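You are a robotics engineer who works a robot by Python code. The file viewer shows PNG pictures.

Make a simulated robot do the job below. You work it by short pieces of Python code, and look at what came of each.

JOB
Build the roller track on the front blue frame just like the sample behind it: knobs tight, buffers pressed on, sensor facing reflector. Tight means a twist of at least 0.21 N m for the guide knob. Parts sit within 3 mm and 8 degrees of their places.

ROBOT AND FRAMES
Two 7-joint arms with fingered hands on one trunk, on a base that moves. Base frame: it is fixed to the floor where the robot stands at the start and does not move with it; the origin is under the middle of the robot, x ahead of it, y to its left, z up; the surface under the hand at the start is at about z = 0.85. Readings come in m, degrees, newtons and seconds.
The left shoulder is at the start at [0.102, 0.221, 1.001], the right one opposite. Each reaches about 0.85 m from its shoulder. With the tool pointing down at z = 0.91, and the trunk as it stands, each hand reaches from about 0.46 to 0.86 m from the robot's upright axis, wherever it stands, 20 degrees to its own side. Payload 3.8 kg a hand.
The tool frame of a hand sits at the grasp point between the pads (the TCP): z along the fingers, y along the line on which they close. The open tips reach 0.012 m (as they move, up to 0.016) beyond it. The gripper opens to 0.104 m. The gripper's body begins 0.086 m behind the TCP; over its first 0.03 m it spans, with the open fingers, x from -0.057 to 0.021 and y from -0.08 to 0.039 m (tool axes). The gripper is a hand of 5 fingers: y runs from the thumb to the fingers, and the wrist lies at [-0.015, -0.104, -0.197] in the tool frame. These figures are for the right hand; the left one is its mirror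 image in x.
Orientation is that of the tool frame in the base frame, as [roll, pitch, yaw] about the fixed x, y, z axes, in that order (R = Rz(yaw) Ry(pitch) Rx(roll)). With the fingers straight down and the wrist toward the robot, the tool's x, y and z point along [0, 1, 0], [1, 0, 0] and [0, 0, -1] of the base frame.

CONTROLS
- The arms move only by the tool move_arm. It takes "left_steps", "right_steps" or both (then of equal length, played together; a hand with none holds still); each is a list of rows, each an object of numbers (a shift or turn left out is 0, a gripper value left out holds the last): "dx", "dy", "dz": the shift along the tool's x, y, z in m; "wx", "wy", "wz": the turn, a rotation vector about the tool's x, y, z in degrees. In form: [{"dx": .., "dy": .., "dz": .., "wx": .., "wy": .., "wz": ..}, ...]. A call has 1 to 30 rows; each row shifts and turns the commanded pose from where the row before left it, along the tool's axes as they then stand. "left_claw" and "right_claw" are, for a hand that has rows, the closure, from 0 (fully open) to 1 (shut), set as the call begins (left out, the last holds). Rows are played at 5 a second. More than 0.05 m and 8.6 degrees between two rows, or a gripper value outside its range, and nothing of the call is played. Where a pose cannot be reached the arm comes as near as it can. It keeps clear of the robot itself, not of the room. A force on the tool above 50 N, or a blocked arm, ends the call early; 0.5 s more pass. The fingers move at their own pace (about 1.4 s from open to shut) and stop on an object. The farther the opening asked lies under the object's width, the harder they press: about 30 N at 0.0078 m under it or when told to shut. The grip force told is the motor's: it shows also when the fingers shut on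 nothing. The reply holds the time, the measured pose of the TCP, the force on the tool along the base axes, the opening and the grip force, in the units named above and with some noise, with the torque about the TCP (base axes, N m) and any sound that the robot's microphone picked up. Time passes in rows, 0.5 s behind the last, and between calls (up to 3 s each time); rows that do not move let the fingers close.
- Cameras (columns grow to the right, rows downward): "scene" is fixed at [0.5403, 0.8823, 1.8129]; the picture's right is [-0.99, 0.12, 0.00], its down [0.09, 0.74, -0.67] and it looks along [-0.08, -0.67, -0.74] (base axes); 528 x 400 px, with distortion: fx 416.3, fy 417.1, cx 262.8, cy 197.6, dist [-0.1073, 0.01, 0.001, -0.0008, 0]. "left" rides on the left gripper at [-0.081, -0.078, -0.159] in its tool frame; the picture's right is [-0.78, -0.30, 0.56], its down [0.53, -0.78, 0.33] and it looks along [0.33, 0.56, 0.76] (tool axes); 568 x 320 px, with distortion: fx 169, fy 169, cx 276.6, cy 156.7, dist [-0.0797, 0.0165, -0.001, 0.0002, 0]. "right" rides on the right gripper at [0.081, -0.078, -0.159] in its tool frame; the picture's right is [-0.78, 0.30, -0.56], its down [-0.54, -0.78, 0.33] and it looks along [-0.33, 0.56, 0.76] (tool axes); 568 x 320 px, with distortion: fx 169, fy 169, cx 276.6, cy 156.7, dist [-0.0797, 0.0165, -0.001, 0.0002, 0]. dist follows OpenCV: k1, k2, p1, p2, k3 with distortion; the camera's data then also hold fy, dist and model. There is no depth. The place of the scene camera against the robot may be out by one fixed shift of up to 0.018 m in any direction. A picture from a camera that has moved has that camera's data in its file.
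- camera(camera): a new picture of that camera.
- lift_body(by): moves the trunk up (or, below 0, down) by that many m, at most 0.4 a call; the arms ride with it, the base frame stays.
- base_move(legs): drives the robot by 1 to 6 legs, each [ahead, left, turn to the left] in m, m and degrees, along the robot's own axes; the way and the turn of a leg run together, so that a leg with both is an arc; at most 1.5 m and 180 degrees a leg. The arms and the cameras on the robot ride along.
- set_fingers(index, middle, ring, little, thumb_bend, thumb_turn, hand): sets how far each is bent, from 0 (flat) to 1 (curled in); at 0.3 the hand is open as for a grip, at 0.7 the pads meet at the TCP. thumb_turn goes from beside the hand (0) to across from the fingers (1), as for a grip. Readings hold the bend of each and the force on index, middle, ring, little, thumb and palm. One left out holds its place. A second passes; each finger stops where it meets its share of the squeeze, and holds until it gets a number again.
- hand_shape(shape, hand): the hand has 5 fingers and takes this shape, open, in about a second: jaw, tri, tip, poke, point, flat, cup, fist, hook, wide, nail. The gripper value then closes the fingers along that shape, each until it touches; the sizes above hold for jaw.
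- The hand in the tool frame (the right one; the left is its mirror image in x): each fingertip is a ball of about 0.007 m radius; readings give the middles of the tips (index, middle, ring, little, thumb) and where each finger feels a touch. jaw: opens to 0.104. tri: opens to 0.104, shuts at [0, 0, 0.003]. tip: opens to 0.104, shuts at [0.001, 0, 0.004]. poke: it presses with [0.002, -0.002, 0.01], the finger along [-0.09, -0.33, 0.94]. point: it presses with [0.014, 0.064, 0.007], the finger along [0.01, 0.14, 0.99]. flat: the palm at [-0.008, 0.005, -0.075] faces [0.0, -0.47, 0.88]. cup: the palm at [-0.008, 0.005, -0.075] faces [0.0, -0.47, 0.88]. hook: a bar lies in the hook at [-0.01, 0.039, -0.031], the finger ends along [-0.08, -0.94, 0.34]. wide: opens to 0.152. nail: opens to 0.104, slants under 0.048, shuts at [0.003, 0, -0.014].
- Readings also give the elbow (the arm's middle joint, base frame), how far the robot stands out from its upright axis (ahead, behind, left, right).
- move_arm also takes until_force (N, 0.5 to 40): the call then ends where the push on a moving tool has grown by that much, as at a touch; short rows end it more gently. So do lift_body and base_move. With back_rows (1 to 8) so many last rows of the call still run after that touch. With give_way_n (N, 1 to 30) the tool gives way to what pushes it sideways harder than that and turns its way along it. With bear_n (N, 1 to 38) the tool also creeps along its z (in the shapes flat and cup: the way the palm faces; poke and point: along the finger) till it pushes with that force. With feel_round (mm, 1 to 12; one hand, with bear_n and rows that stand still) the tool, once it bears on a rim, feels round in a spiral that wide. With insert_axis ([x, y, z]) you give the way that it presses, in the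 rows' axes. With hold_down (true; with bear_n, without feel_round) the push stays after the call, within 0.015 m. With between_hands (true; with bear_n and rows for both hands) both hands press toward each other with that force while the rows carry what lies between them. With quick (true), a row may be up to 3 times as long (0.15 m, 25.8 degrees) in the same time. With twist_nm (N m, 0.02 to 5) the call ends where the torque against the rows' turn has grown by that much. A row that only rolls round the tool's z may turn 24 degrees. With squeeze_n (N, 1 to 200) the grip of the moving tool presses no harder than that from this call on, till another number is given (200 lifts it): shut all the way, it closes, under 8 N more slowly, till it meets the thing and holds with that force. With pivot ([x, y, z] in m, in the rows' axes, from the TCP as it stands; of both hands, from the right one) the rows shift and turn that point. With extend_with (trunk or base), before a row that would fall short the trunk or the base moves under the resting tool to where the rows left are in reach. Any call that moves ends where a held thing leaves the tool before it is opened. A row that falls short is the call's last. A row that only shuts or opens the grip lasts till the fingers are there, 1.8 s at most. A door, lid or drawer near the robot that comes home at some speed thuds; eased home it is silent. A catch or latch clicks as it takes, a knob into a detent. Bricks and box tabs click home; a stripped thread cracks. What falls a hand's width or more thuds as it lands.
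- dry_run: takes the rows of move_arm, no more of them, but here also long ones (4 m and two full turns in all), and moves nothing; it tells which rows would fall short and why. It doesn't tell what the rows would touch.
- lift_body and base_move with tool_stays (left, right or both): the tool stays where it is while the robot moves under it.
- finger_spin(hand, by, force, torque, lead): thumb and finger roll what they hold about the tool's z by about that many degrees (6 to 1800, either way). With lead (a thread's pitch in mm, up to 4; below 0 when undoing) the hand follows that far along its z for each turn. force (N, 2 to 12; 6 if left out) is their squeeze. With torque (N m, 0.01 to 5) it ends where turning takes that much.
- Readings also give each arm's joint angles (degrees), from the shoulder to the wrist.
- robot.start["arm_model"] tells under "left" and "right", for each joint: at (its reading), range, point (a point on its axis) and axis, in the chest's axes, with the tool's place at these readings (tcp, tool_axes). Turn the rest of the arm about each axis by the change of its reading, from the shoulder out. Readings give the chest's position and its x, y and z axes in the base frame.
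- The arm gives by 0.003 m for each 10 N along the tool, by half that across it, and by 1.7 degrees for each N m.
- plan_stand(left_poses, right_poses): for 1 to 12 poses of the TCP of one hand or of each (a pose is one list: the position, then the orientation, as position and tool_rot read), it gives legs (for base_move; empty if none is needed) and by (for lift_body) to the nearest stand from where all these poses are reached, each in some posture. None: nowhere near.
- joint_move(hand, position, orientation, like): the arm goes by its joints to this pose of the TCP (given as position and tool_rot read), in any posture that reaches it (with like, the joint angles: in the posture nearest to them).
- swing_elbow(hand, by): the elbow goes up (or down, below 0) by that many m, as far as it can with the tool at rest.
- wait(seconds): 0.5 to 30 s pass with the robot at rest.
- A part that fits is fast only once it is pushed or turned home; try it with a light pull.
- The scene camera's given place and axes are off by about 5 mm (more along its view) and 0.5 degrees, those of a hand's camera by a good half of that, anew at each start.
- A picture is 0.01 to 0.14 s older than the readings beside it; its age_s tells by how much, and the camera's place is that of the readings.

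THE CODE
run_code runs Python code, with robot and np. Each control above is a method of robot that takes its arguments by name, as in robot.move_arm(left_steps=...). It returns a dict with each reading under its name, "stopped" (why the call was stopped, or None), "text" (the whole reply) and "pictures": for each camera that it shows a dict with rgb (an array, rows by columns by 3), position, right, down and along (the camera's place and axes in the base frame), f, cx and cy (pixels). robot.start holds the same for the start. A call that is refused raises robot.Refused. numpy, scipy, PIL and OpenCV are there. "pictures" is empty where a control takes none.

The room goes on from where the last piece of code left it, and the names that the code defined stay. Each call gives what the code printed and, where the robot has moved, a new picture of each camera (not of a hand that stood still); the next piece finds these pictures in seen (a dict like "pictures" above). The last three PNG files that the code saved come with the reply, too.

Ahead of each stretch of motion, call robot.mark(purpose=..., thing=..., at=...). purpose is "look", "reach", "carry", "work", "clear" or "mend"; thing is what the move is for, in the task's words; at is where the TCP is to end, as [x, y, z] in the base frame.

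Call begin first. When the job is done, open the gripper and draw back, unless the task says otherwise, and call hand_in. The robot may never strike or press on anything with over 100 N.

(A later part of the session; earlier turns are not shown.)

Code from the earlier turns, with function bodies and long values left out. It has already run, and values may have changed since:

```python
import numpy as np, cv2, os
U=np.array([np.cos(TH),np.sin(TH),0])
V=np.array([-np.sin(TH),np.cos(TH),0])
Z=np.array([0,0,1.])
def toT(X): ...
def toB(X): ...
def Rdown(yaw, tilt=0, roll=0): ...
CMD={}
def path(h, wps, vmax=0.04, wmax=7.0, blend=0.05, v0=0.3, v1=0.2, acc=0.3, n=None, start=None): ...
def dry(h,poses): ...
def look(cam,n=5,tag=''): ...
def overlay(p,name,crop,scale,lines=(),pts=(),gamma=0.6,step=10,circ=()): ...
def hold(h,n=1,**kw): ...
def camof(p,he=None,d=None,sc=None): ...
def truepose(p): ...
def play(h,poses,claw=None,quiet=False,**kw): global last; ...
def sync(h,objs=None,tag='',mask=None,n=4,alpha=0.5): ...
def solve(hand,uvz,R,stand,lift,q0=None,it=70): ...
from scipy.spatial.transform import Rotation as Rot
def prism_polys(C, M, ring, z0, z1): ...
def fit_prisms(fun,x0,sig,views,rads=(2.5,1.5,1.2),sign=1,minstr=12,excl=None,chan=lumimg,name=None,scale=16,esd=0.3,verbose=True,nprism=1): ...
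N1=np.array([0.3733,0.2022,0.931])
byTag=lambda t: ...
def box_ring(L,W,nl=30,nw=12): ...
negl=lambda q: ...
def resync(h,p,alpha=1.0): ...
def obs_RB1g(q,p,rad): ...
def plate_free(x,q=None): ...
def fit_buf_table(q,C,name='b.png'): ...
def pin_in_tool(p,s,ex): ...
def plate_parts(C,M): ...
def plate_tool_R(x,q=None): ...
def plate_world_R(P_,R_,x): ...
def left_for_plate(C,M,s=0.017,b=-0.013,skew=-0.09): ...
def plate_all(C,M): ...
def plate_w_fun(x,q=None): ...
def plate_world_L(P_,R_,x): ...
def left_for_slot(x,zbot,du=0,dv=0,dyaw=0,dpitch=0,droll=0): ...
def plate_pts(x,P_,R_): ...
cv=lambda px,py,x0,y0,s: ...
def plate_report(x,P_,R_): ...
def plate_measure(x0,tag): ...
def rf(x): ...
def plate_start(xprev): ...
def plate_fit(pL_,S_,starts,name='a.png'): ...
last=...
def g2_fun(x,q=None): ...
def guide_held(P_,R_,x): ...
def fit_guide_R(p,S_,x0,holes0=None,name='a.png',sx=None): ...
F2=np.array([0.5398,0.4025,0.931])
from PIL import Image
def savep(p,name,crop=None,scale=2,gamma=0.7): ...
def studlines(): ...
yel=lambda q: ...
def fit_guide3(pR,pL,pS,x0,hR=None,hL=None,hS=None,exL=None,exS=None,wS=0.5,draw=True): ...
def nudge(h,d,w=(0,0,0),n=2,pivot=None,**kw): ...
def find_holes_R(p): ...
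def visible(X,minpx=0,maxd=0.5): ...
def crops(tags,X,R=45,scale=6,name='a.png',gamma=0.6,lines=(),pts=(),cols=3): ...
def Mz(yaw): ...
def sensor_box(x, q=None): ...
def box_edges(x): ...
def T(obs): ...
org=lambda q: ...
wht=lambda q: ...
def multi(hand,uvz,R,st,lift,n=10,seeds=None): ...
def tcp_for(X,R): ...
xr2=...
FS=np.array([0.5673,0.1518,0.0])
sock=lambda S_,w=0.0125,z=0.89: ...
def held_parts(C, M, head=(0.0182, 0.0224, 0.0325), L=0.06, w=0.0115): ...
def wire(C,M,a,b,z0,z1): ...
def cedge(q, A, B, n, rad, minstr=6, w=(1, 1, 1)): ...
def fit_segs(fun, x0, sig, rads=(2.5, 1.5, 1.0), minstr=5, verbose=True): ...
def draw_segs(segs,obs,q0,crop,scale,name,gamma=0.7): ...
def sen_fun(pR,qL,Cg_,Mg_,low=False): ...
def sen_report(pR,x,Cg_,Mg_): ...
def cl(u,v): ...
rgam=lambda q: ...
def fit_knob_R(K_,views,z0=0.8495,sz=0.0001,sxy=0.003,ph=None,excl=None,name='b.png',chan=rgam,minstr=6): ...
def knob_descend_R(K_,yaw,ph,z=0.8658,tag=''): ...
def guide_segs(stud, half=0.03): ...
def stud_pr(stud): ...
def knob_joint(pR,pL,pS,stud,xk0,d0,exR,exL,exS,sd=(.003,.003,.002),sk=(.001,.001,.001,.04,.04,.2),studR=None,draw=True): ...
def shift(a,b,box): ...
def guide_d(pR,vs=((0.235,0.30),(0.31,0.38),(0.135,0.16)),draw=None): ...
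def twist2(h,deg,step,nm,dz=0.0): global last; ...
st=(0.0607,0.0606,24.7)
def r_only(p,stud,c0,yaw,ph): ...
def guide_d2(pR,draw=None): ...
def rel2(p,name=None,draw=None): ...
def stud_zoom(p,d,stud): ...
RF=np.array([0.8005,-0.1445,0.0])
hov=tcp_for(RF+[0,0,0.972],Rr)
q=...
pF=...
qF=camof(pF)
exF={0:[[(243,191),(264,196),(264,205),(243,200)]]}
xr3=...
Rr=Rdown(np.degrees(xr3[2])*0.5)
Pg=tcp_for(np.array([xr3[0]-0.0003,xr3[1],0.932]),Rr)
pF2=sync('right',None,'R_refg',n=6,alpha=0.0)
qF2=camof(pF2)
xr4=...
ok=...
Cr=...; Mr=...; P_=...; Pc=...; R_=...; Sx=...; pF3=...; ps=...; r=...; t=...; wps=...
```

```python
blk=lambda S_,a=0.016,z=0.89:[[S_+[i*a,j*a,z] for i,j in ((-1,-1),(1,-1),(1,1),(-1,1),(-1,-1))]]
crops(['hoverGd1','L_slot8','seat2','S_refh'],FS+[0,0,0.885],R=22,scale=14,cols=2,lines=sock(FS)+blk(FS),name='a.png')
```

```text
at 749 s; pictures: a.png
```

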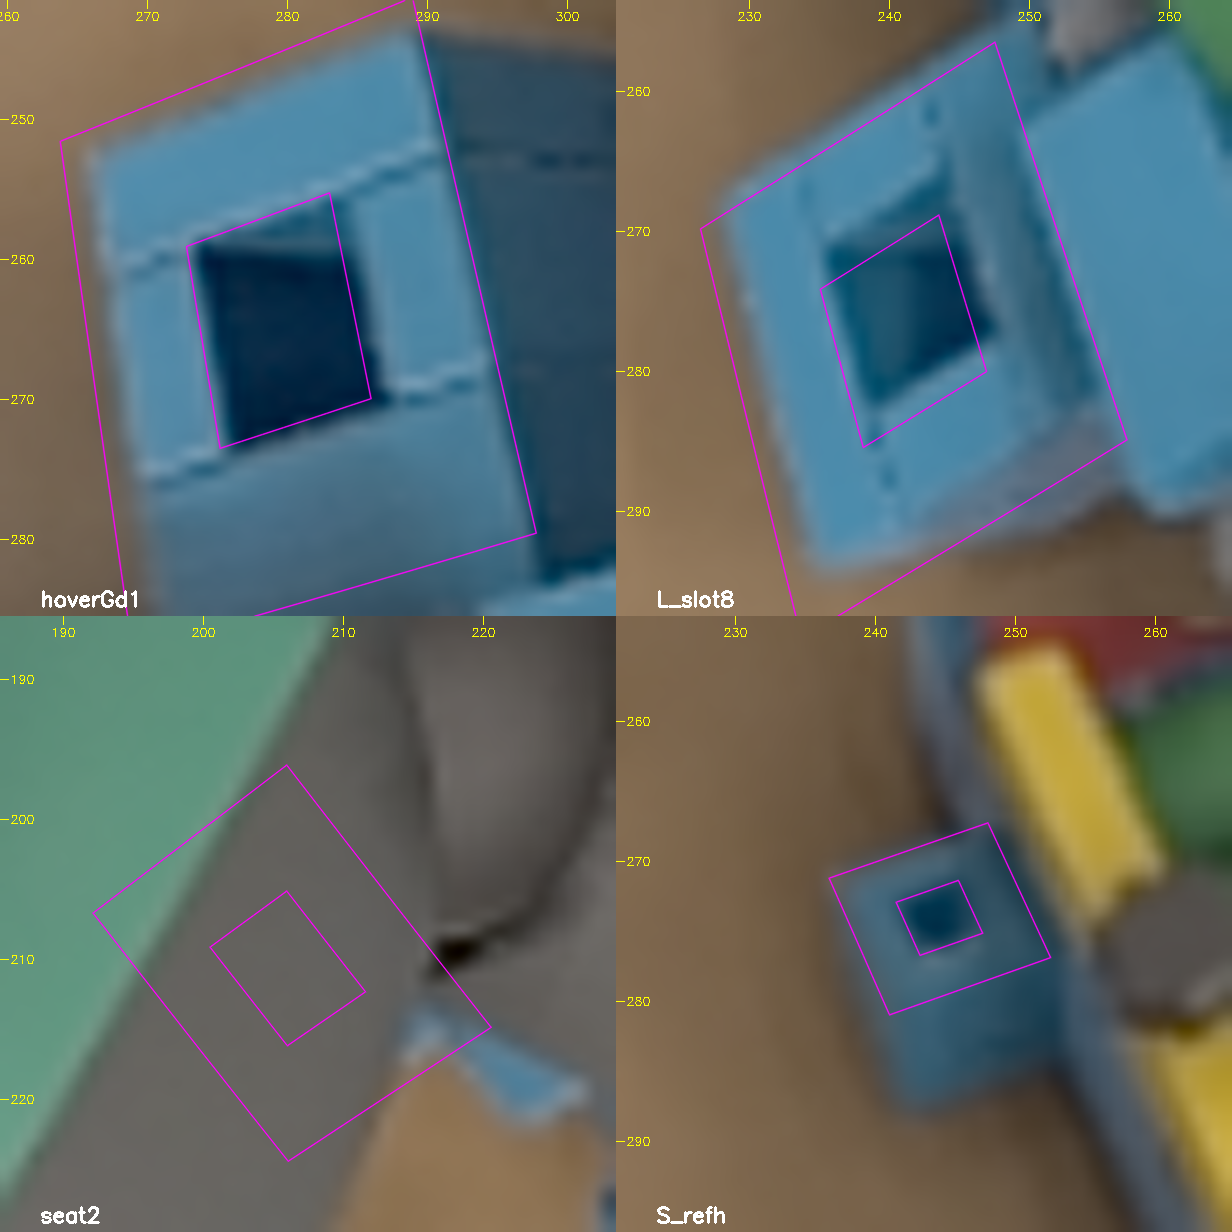

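```python
qSf=camof(byTag('S_refh'))
def ref_fun(pR,pS,hole=True):
    P_,R_=truepose(pR); qS=camof(pS); qR0=camof(pR)
    def fun(x):
        d=toB(x[0:3]); qR=dict(qR0); qR['position']=qR0['position']+d
        C=P_+d+R_@Cr+toB(x[3:6]); M=Rot.from_rotvec(toB(x[6:9])).as_matrix()@R_@Mr
        a,b,h=x[9]/2,x[10]/2,x[11]/2; L=x[12]; w=x[13]/2; su,sv,sw,sz,bw=x[14],x[15],x[16]/2,x[17],x[18]
        H=lambda i,j,k:C+M@np.array([i*a,j*b,k*h]); S=lambda i,j,z:C+M@np.array([i*w,j*w,-h-z]); K_=lambda i,j:toB([su+i*sw,sv+j*sw,sz]); B_=lambda i,j,z=0:toB([su+i*bw,sv+j*bw,sz-z])
        sub=lambda A,B,t0=0.15,t1=0.85:(A+(B-A)*t0,A+(B-A)*t1)
        sg=[(qR,*sub(H(1,1,1),H(1,1,-1)),10),(qR,*sub(H(1,1,-1),H(-1,1,-1),0.2,0.8),5),(qR,*sub(H(-1,1,-1),H(-1,-1,-1),0.06,0.22),4),(qR,*sub(H(1,1,1),H(1,-1,1),0.05,0.2),3),(qR,*sub(H(1,1,1),H(1,-1,1),0.68,0.9),4),
            (qR,*sub(S(-1,-1,L),S(-1,-1,0),0.2,0.65),8),(qR,*sub(S(-1,1,L),S(-1,-1,L),0.15,0.8),5),(qR,*sub(S(-1,1,L),S(1,1,L),0.2,0.8),5),(qR,*sub(S(1,1,L),S(1,1,0),0.15,0.35),4),
            (qR,*sub(B_(1,1),B_(1,-1),0.1,0.35),4),(qR,*sub(B_(1,1),B_(1,1,0.04),0.15,0.8),6),(qR,*sub(B_(1,1),B_(-1,1),0.15,0.7),7),
            (qS,*sub(H(1,1,1),H(1,1,-1),0.3,0.9),4),(qS,*sub(H(1,1,-1),H(-1,1,-1),0.25,0.75),3),(qS,*sub(H(1,-1,1),H(1,1,1),0.5,0.9),4),(qS,*sub(S(1,1,L),S(-1,1,L),0.25,0.75),3),(qS,*sub(S(-1,1,L),S(-1,1,0.02),0.2,0.8),4),
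            (qSf,*sub(K_(1,1),K_(-1,1),0.25,0.75),3),(qSf,*sub(K_(1,-1),K_(-1,-1),0.25,0.75),3),(qSf,*sub(K_(1,1),K_(1,-1),0.25,0.75),3),(qSf,*sub(K_(-1,1),K_(-1,-1),0.25,0.75),3)]
        if hole: sg.append((qR,*sub(K_(-1,1),K_(1,1),0.15,0.8),5))
        return sg
    return fun
def ref_report(pR,x):
    P_,R_=truepose(pR); C=P_+toB(x[:3])+R_@Cr+toB(x[3:6]); M=Rot.from_rotvec(toB(x[6:9])).as_matrix()@R_@Mr
    bot=toT(C+M@[0,0,-x[11]/2-x[12]]); w=np.degrees(toT(Rot.from_matrix(M@np.array([U,V,Z])).as_rotvec()))
    print('head',toT(C),'stem bottom - socket mm',((bot-[x[14],x[15],x[17]])*1000).round(2),'tilt deg (u,v,z)',w.round(2)); return bot,w
x0=[0,0,0, 0.0005,0,0, 0,0,0, 0.014,0.034,0.034,0.058,0.012, 0.5673,0.1518,0.0128,0.8898,0.0146]
sg=[.002,.002,.001, .001,.001,.001, .03,.03,.05, .0005,.0004,.0004,.0007,.0003, .001,.001,.0004,.0004,.0004]
f=ref_fun(pF3,Sx); xq,obs=fit_segs(f,x0,sg,rads=(1.8,1.2,1.0),minstr=3)
bot,wv=ref_report(pF3,xq)
draw_segs(f(xq),obs,pF3,(228,163,298,223),14,'a.png'); draw_segs(f(xq),obs,Sx,(228,240,262,290),18,'b.png')
```

```text
n [10, 5, 4, 3, 4, 8, 5, 5, 4, 4, 6, 5, 4, 3, 4, 3, 4, 3, 3, 3, 3, 0] rms 0.2 
 x [-0.0016  0.0004 -0.0001  0.0011  0.0003  0.0005  0.0173  0.0252 -0.0023  0.0135  0.034   0.0342  0.058   0.0122  0.5676  0.1519  0.0115  0.8898  0.0147] 
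 sd [0.0005 0.0006 0.0009 0.0004 0.0004 0.0008 0.0055 0.005  0.0134 0.0003 0.0004 0.0004 0.0006 0.0002 0.0005 0.0004 0.0007 0.0004 0.0004]
head [0.5662 0.152  0.9795] stem bottom - socket mm [-3.02  1.89 14.68] tilt deg (u,v,z) [ 1.32  1.24 -0.22]
at 749 s; pictures: a.png, b.png
```

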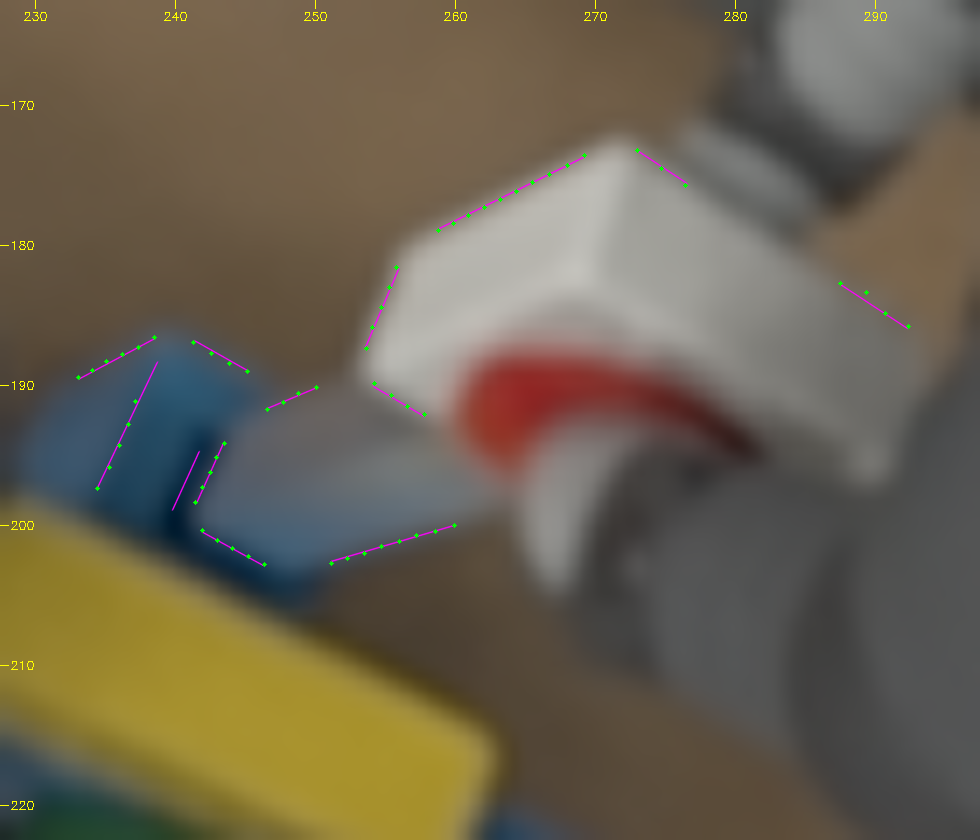

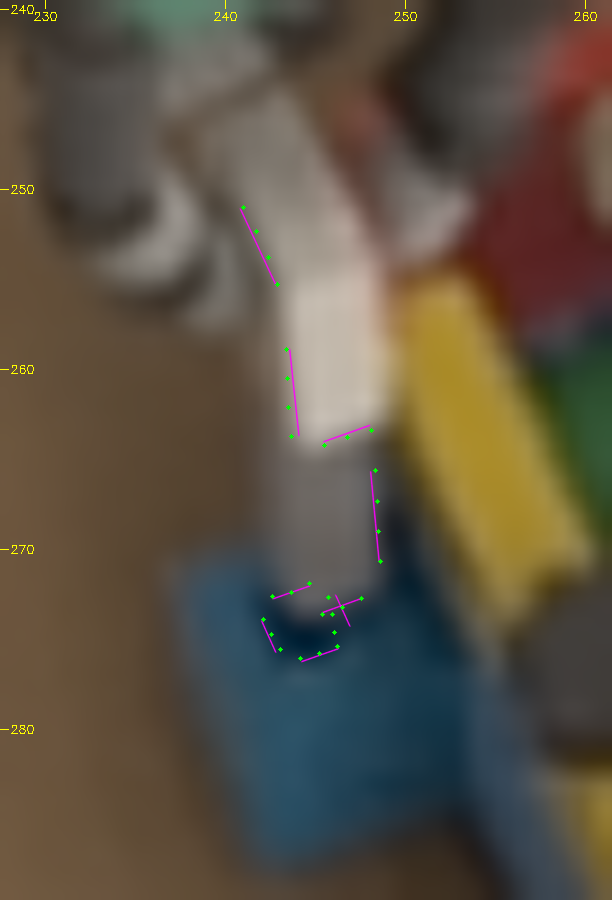

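```python
r=nudge('right',(2.9,-1.8,-11.2),(-1.2,-1.1,0.2),n=4,pivot=bot)
pF4=sync('right',None,'R_refs2',n=8,alpha=0.0); Sx=look('scene',8,'S_refs2')
x1=xq.copy(); x1[16]=0.0128
sg1=[.0015,.0015,.0007, .0003,.0003,.0004, .005,.005,.012, .0002,.0002,.0002,.0003,.0002, .0003,.0003,.0002,.0002,.0002]
f=ref_fun(pF4,Sx,hole=False); xq2,obs=fit_segs(f,x1,sg1,rads=(1.8,1.2,0.9),minstr=3)
bot,wv=ref_report(pF4,xq2)
draw_segs(f(xq2),obs,pF4,(228,163,298,223),14,'a.png'); draw_segs(f(xq2),obs,Sx,(228,240,262,290),18,'b.png')
```

```text
t 750.7 stopped: None
right uvz [0.5656 0.1503 0.9763] F [ 0.5  0.3 -0.1] T [0.   0.01 0.01] w 0.0123 gf 13.5 ff [13.0, 0.0, 0.0, 0.0, 13.0, 0.1] q [140.5, 45.5, -93.5, 120.9, -98.6, 101.3, -85.2] elb [ 0.494 -0.186  1.127]
 rows 5 err mm [-2.5 -1.5  0.4] deg [ 0.3  -0.   -0.09]
right_touch: [[0.0014, 0.0077, 0.0035], -, -, -, [0.0001, -0.0081, 0.003]]
 true-cmd mm [-2.2 -1.6  0.6] deg [ 0.31  0.   -0.05]
n [10, 5, 4, 3, 4, 8, 5, 5, 4, 4, 6, 5, 4, 3, 4, 3, 4, 3, 3, 3, 1] rms 0.23 
 x [-0.0004  0.0004  0.0003  0.0011  0.0003  0.0006  0.0168  0.0252 -0.0015  0.0135  0.034   0.0342  0.0579  0.0123  0.5672  0.1518  0.0127  0.8898  0.0147] 
 sd [0.0004 0.0004 0.0007 0.0002 0.0002 0.0003 0.0031 0.003  0.009  0.0002 0.0002 0.0002 0.0003 0.0001 0.0004 0.0002 0.0003 0.0002 0.0002]
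head [0.5675 0.1507 0.9691] stem bottom - socket mm [-0.1  -0.87  4.27] tilt deg (u,v,z) [0.24 0.26 0.09]
at 751 s; pictures: scene, right, a.png, b.png
```

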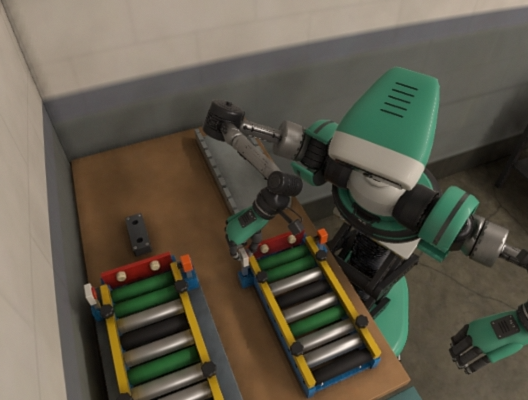

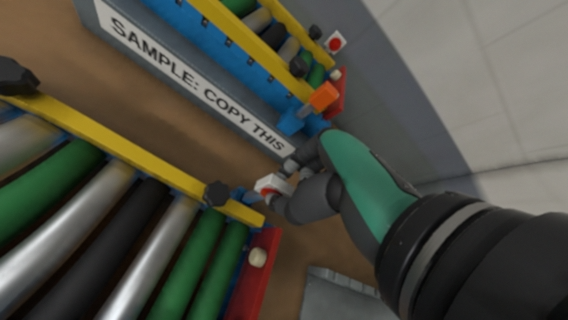

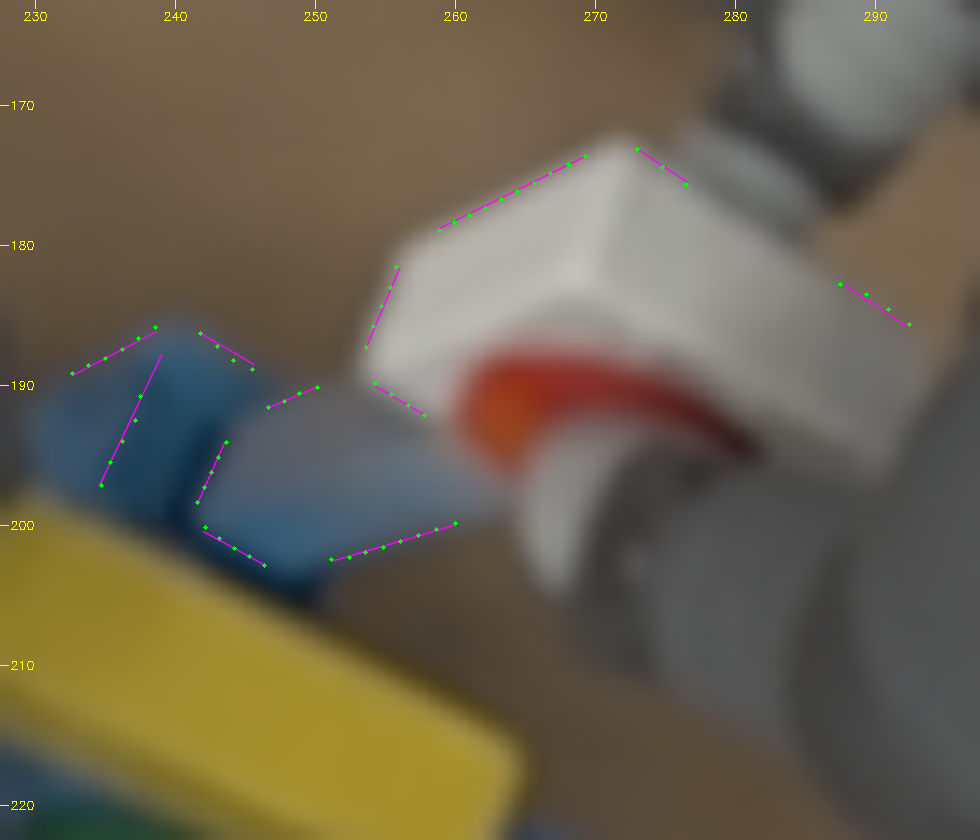

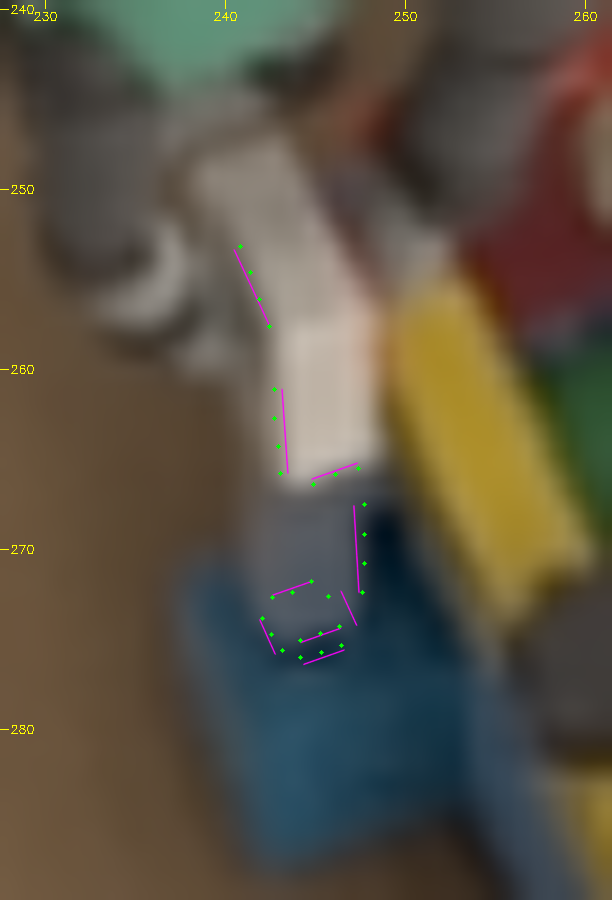

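```python
P0,R0=CMD['right']; P1=P0+toB([0.0,0.0007,0])
ps=[(P1-[0,0,dz],R0) for dz in np.cumsum([0.001,0.0015,0.0015,0.002,0.003]+[0.004]*4+[0.002,0.002,0.0015,0.0015])]
r=play('right',ps,until_force=3); print(r['right_touch'])
pF5=sync('right',None,'R_refs3',n=8,alpha=0.0); Sx=look('scene',8,'S_refs3')
overlay(camof(pF5),'a.png',(228,163,298,223),14);
```

```text
t 753.5 stopped: stopped in row 12 (right hand): the force on the tool changed by as much as was asked; the commanded pose now lies on the row's line, as far along as the tool got
right uvz [0.5656 0.1516 0.9512] F [-0.1 -0.9  1.9] T [ 0.01 -0.   -0.02] w 0.0124 gf 14.3 ff [13.2, 0.0, 0.1, 0.0, 13.4, 0.0] q [138.0, 46.0, -95.1, 123.2, -101.4, 99.7, -82.9] elb [ 0.502 -0.187  1.12 ]
 rows 13 err mm [-2.6 -0.8  0. ] deg [ 0.4   0.2  -0.09]
right_touch: [[0.0003, 0.0078, 0.0043], -, -, -, [-0.0001, -0.0094, 0.0034]]
[[0.0003, 0.0078, 0.0043], None, None, None, [-0.0001, -0.0094, 0.0034]]
 true-cmd mm [-2.2 -0.7 -0. ] deg [ 0.39  0.11 -0.07]
at 754 s; pictures: scene, right, a.png
```

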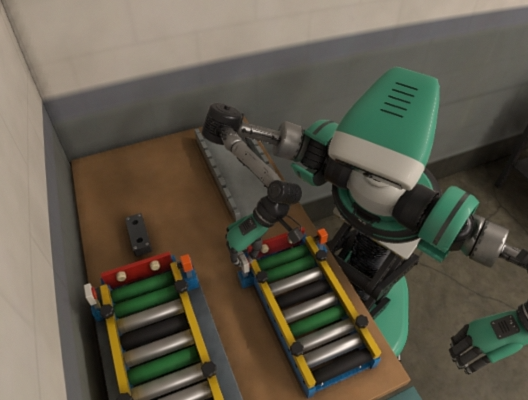

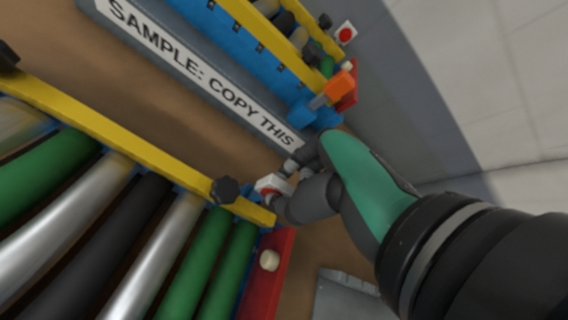

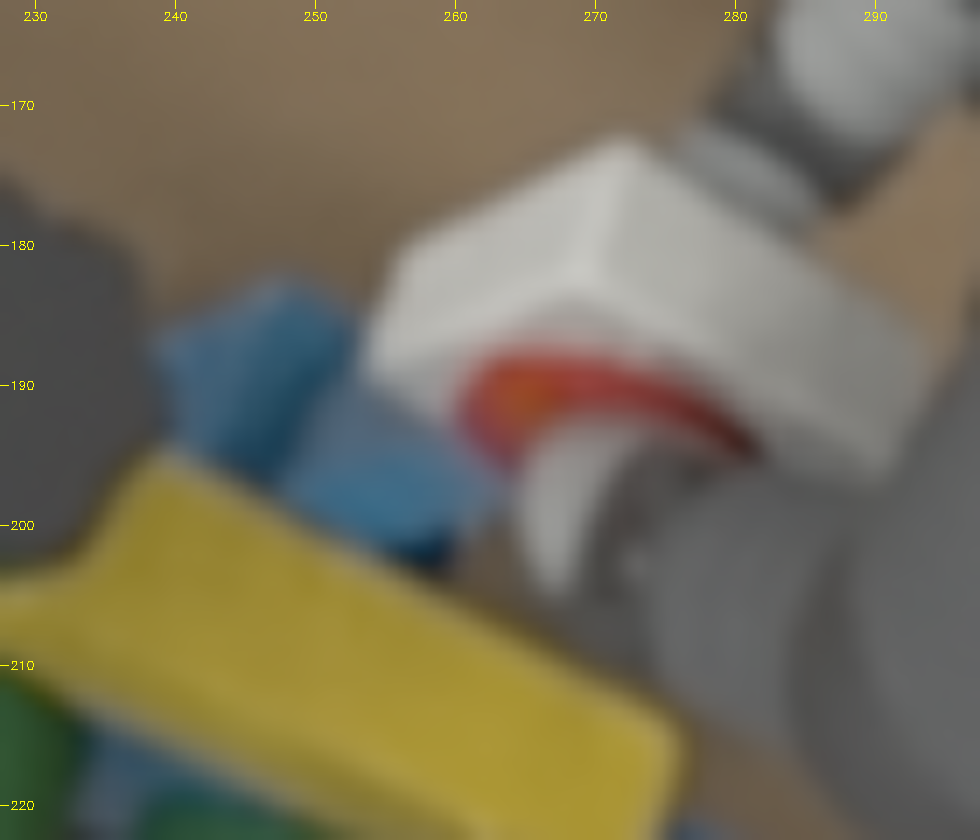

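```python
for o in visible([0.926,0.152,1.022],maxd=0.45)[:24]: print(o)
print()
for o in visible([0.347,0.152,0.94],maxd=0.5):
    if any(k in o[1] for k in ('kC','kD','ref','sendone')): print(o)
```

```text
(np.float64(0.4), 'hoverGd1', [200.0, 41.0], [0.54, 0.05, 1.04])
(np.float64(0.401), 'kBg', [56.0, 175.0], [0.62, -0.1, 1.02])
(np.float64(0.405), 'kB', [107.0, 178.0], [0.61, -0.1, 1.08])

(np.float64(0.394), 'L_kCdone', [434.0, 50.0], [0.26, 0.42, 1.22])
(np.float64(0.395), 'L_kCc', [433.0, 50.0], [0.26, 0.42, 1.22])
(np.float64(0.395), 'L_kCc2', [433.0, 50.0], [0.26, 0.42, 1.22])
(np.float64(0.395), 'L_kCc3', [433.0, 50.0], [0.26, 0.42, 1.22])
(np.float64(0.395), 'L_kCh', [433.0, 50.0], [0.26, 0.42, 1.22])
(np.float64(0.395), 'L_kCh2', [433.0, 50.0], [0.26, 0.42, 1.22])
(np.float64(0.395), 'L_kCs', [433.0, 50.0], [0.26, 0.42, 1.22])
(np.float64(0.395), 'L_sendone', [433.0, 50.0], [0.26, 0.42, 1.22])
at 754 s; pictures: none, as the robot has not moved
```

```python
def post_fun(dims):
    def f(x,q=None):  # u,v at socket top, z of head bottom, lean about u, lean about v, yaw
        M=Rot.from_rotvec(toB([x[3],x[4],x[5]])).as_matrix()@np.array([U,V,Z]).T
        C=toB([x[0],x[1],x[2]-0.035])+M@[0,0,0.035]
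        return [prism_polys(C,M,box_ring(dims[0],dims[1],10,10),0,dims[2])]
    return f
SD=(0.0195,0.0235,0.0325); RD=(0.0135,0.034,0.034)
Sx=look('scene',10,'S_x'); qS=camof(Sx); pL=look('left',8,'L_x')
print('my sensor'); vs=[camof(byTag('L_sendone')),camof(byTag('L_kCdone')),camof(byTag('S_kC')),camof(byTag('S_refh'))]
xa=fit_prisms(post_fun(SD),[0.3472,0.152,0.925,0,0,0],[.0003,.0003,.003,.02,.02,.02],vs,rads=(2,1.5,1.2),sign=-1,chan=org,minstr=10,name='a.png')
print('sample sensor'); vs=[camof(byTag(t)) for t in ('hoverGd1','L_ho2','L_ho','R_refs3','R_refs','S_kC','S_refh','L_sendone')]
xb=fit_prisms(post_fun(SD),[0.7063,0.1515,1.005,0,0,0],[.001,.001,.003,.005,.005,.02],vs,rads=(2,1.5,1.2),sign=-1,chan=org,minstr=10)
print('sample reflector'); vs=[camof(byTag(t)) for t in ('hoverGd1','kB','R_refs3','R_refs','S_kC','L_sendone')]
xc=fit_prisms(post_fun(RD),[0.9265,0.1515,1.005,0,0,0],[.001,.001,.004,.005,.005,.02],vs,rads=(2.5,1.5,1.2),sign=-1,chan=wht,minstr=8,name='b.png')
Image.open('a.png').resize((1760,440)).save('a.png'); Image.open('b.png').resize((1980,330)).save('b.png')
```

```text
my sensor
 n 135 rms px 0.34 x [ 0.3472  0.1521  0.9267 -0.0132 -0.0123 -0.0004] sd [0.0003 0.0003 0.0004 0.0092 0.0053 0.0136] grow -0.18
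sample sensor
 n 276 rms px 0.38 x [ 0.7066  0.1511  1.0058  0.005  -0.0048 -0.0102] sd [0.0003 0.0003 0.0001 0.0049 0.0051 0.0117] grow -0.11
sample reflector
 n 173 rms px 0.49 x [ 0.9272  0.1513  1.0054  0.0025 -0.0007 -0.0114] sd [0.0004 0.0003 0.0002 0.0052 0.0048 0.018 ] grow 0.03
at 754 s; pictures: a.png, b.png
```

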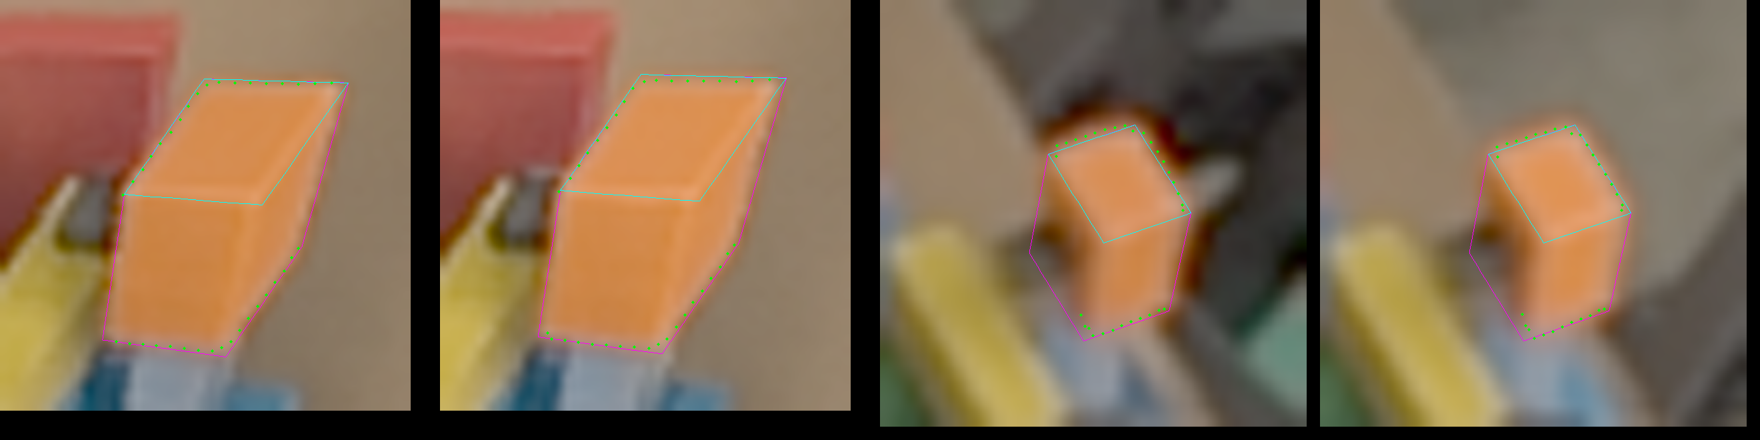

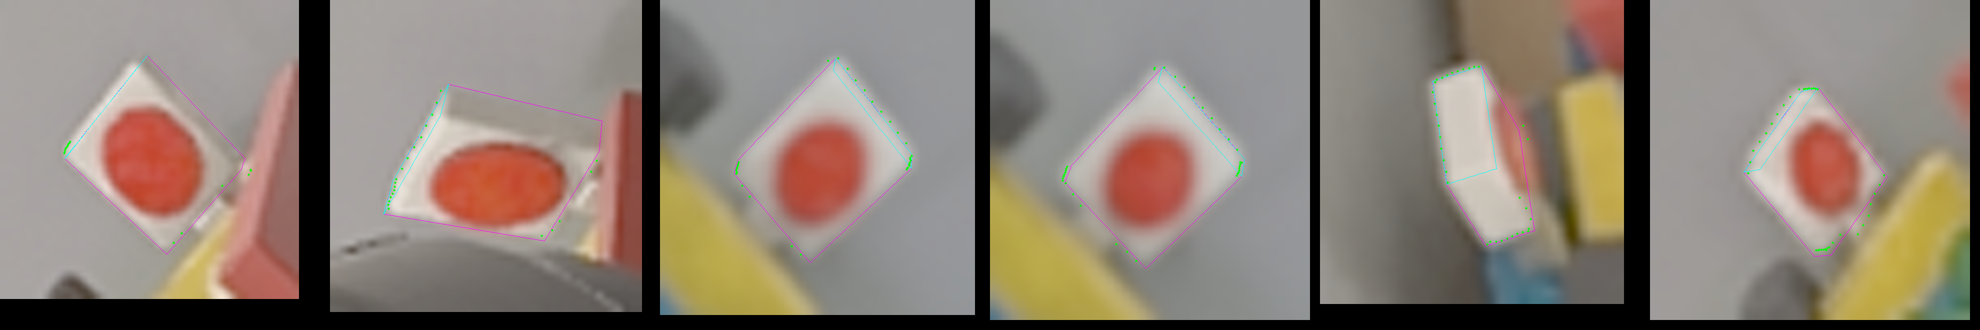

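```python
robot.mark(purpose='work',thing='reflector',at=toB([FS[0],FS[1],0.949]).tolist())
r=hold('right',7,bear_n=10); print(r['right_touch'],r.get('heard'),r.get('right_mean force'))
pF6=sync('right',None,'R_refs4',n=8,alpha=0.0); Sx=look('scene',8,'S_refs4')
print(toT(truepose(pF5)[0]),toT(truepose(pF6)[0]))
Image.fromarray(np.hstack([overlay(camof(p),None,(228,163,298,223),12) for p in (pF5,pF6)])).save('a.png')
print('head shift px',shift(pF5,pF6,(252,170,280,192)),'guide shift px',shift(pF5,pF6,(200,172,245,230)))
```

```text
t 755.4 stopped: None
right uvz [0.5661 0.1511 0.9503] F [-0.3 -0.   8.7] T [ 0.01  0.04 -0.03] w 0.0122 gf 14.1 ff [14.0, 0.0, 0.0, 0.0, 14.7, 0.0] q [137.8, 46.0, -95.2, 123.2, -101.8, 99.8, -82.8] elb [ 0.5   -0.187  1.116]
 rows 7 err mm [-2.  -1.3 -0. ] deg [ 0.2  -0.1  -0.09]
left_mean force: [0.03, 0.13, 0.11] |right_mean force: [-0.44, -0.43, 7.82] |right_touch: [[0.0009, 0.0077, 0.0037], -, -, -, [0.0002, -0.0088, 0.0029]]
[[0.0009, 0.0077, 0.0037], None, None, None, [0.0002, -0.0088, 0.0029]] None [-0.44, -0.43, 7.82]
 true-cmd mm [-2.6 -1.7 -0.1] deg [ 0.24 -0.16 -0.11]
[0.5659 0.1517 0.9512] [0.5656 0.1508 0.9502]
head shift px (array([ 0.22, -0.15], dtype=float32), 0.9893) guide shift px (array([ 0.06, -0.24], dtype=float32), 0.9963)
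at 755 s; pictures: scene, a.png
```

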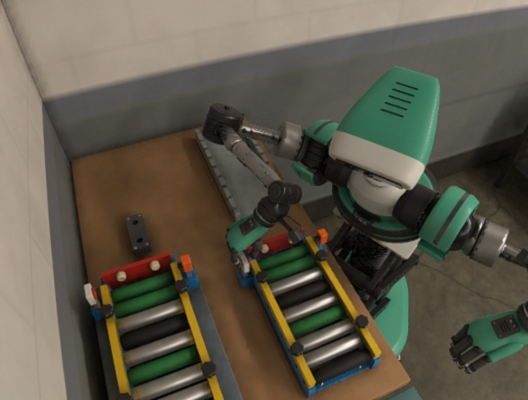

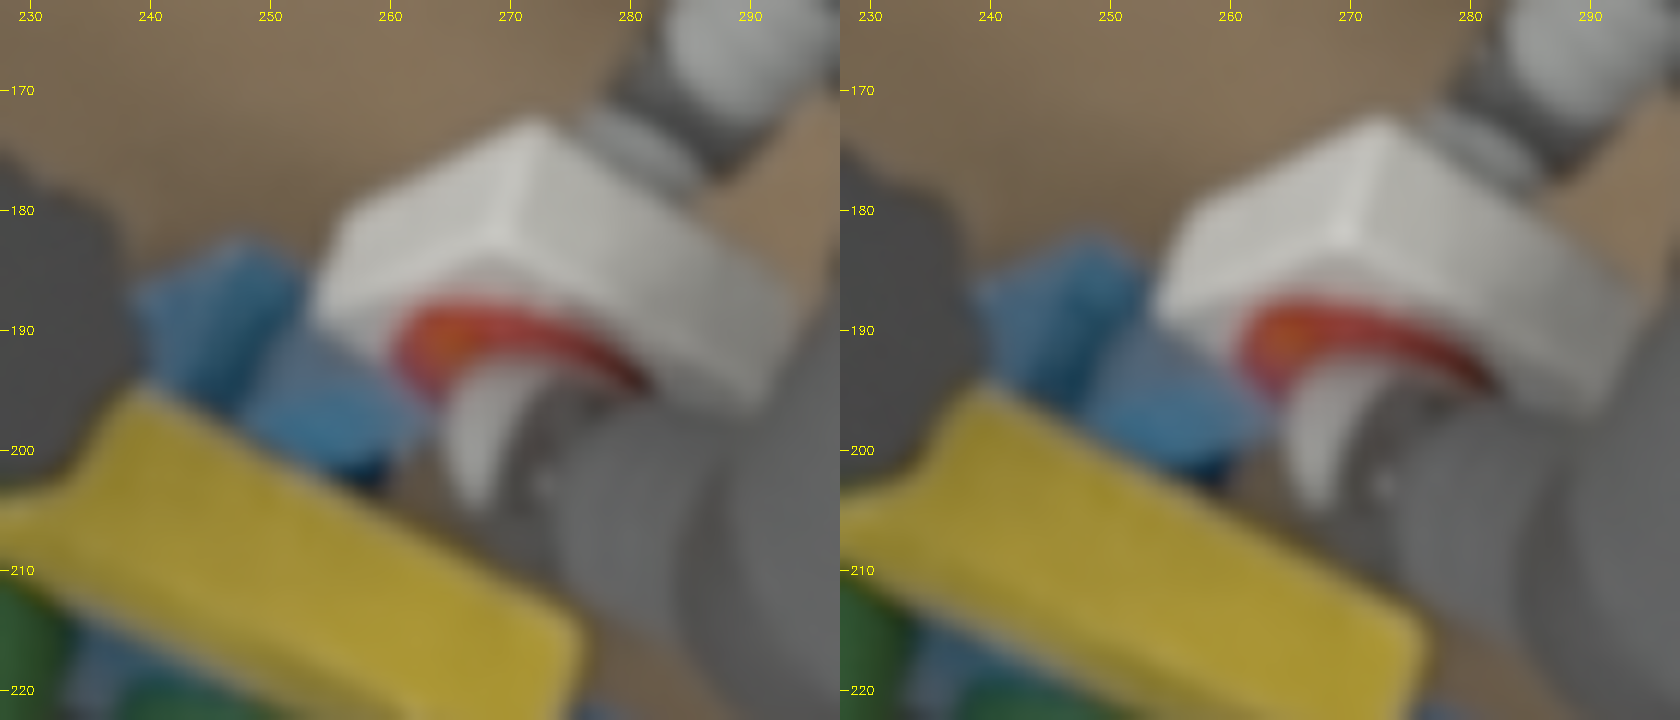

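```python
vs=[camof(byTag(t)) for t in ('L_ho2','L_ho','S_kC','S_refh','R_refs3','L_sendone')]
print(fit_knob_R([0.7333,0.2018],vs,z0=1.003,sz=0.003,sxy=0.002,name='a.png'))
Image.open('a.png').resize((1980,330)).save('a.png')
vs=[camof(byTag(t)) for t in ('L_sendone','S_kC','S_refh','R_kCh')]
print(fit_knob_R(N1[:2],vs,z0=0.9225,sz=0.003,sxy=0.002,name=None))
```

```text
n 195 rms px 0.37 x [ 0.0002 -0.001   1.0016  0.4523] sd [0.0001 0.0001 0.0002 0.0213] grow -0.12
(array([0.7335, 0.2008, 1.0016]), np.float64(0.4522660290719038))
 n 187 rms px 0.28 x [ 0.0004 -0.0007  0.9219  0.1319] sd [0.0001 0.0001 0.0002 0.0121] grow -0.2
(array([0.3737, 0.2015, 0.9219]), np.float64(0.13188466476046606))
at 755 s; pictures: a.png
```

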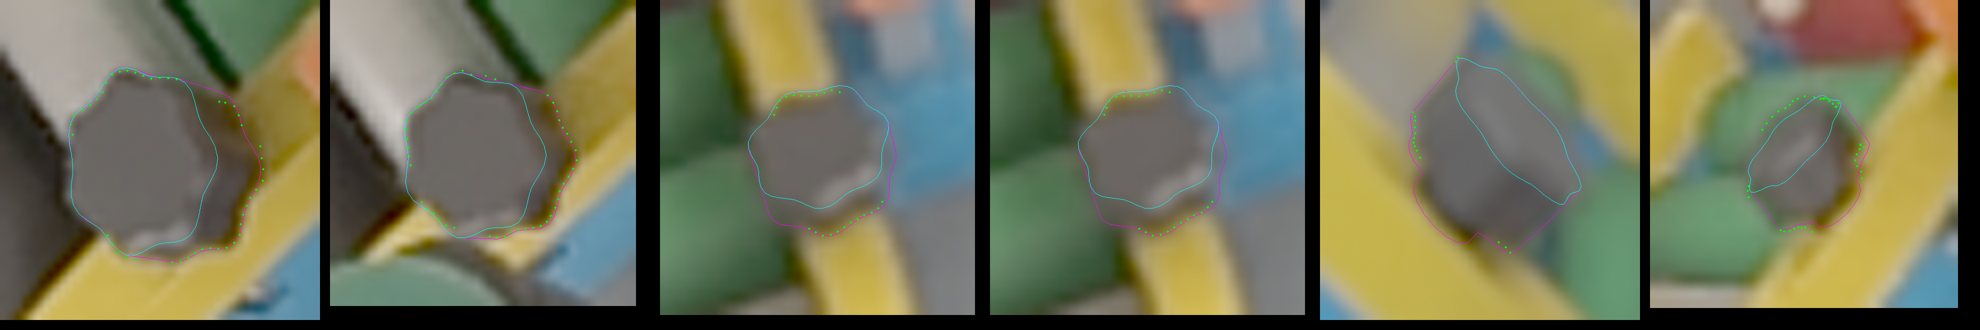

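```python
Pc=toT(CMD['right'][0]); Pe=np.array([0.60,-0.07,1.07])
ps=path('right',[(Pc+[0,0,0.065],None),(Pe,Rdown(0))],vmax=0.035,blend=0.03,v0=0.25,v1=0.25)
t=dry('right',ps); print(len(ps),t[:60])
if t.startswith('every'):
    robot.mark(purpose='clear',thing='reflector',at=toB(Pe).tolist())
    r=hold('right',1,claw=0.62)
    r=play('right',ps)
    pE=sync('right',None,'R_end',n=8,alpha=0.0); Sx=look('scene',12,'S_end'); pL=look('left',8,'L_end')
    savep(Sx,'a.png',crop=(70,210,400,400),scale=4,gamma=0.75); savep(pE,'b.png'); savep(pL,'c.png',crop=(200,0,500,160),scale=4)
```

```text
11 every row is in reach
right fingertips at the last pose, as 
t 758.1 stopped: None
right uvz [0.5672 0.1516 0.9494] F [-0.1  1.  -0.7] T [ 0.    0.01 -0.01] w 0.0378 gf 0.1 ff [0.1, 0.0, 0.0, 0.0, 0.0, 0.0] q [137.8, 46.0, -95.1, 123.2, -101.7, 99.9, -82.9] elb [ 0.5   -0.187  1.116]
 rows 1 err mm [-0.9 -0.8 -0.9] deg [ 0.2  -0.1  -0.09]
left_mean force: [0.02, 0.08, -0.08] |right_mean force: [-0.14, 0.05, 0.47]
t 760.8 stopped: None
right uvz [ 0.5974 -0.0716  1.0654] F [ 0.5 -0.  -0.5] T [ 0.01 -0.01 -0.01] w 0.0378 gf 0.1 ff [0.0, 0.0, 0.1, 0.0, 0.0, 0.0] q [149.1, 81.4, -82.9, 121.2, -93.8, 110.1, -122.1] elb [ 0.407 -0.334  1.06 ]
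 rows 11 err mm [-2.6 -1.6 -4.6] deg [ 0.3 -0.1  0.1]
 true-cmd mm [-2.5 -2.  -4.8] deg [ 0.25 -0.1   0.08]
at 761 s; pictures: scene, right, a.png, b.png, c.png
```

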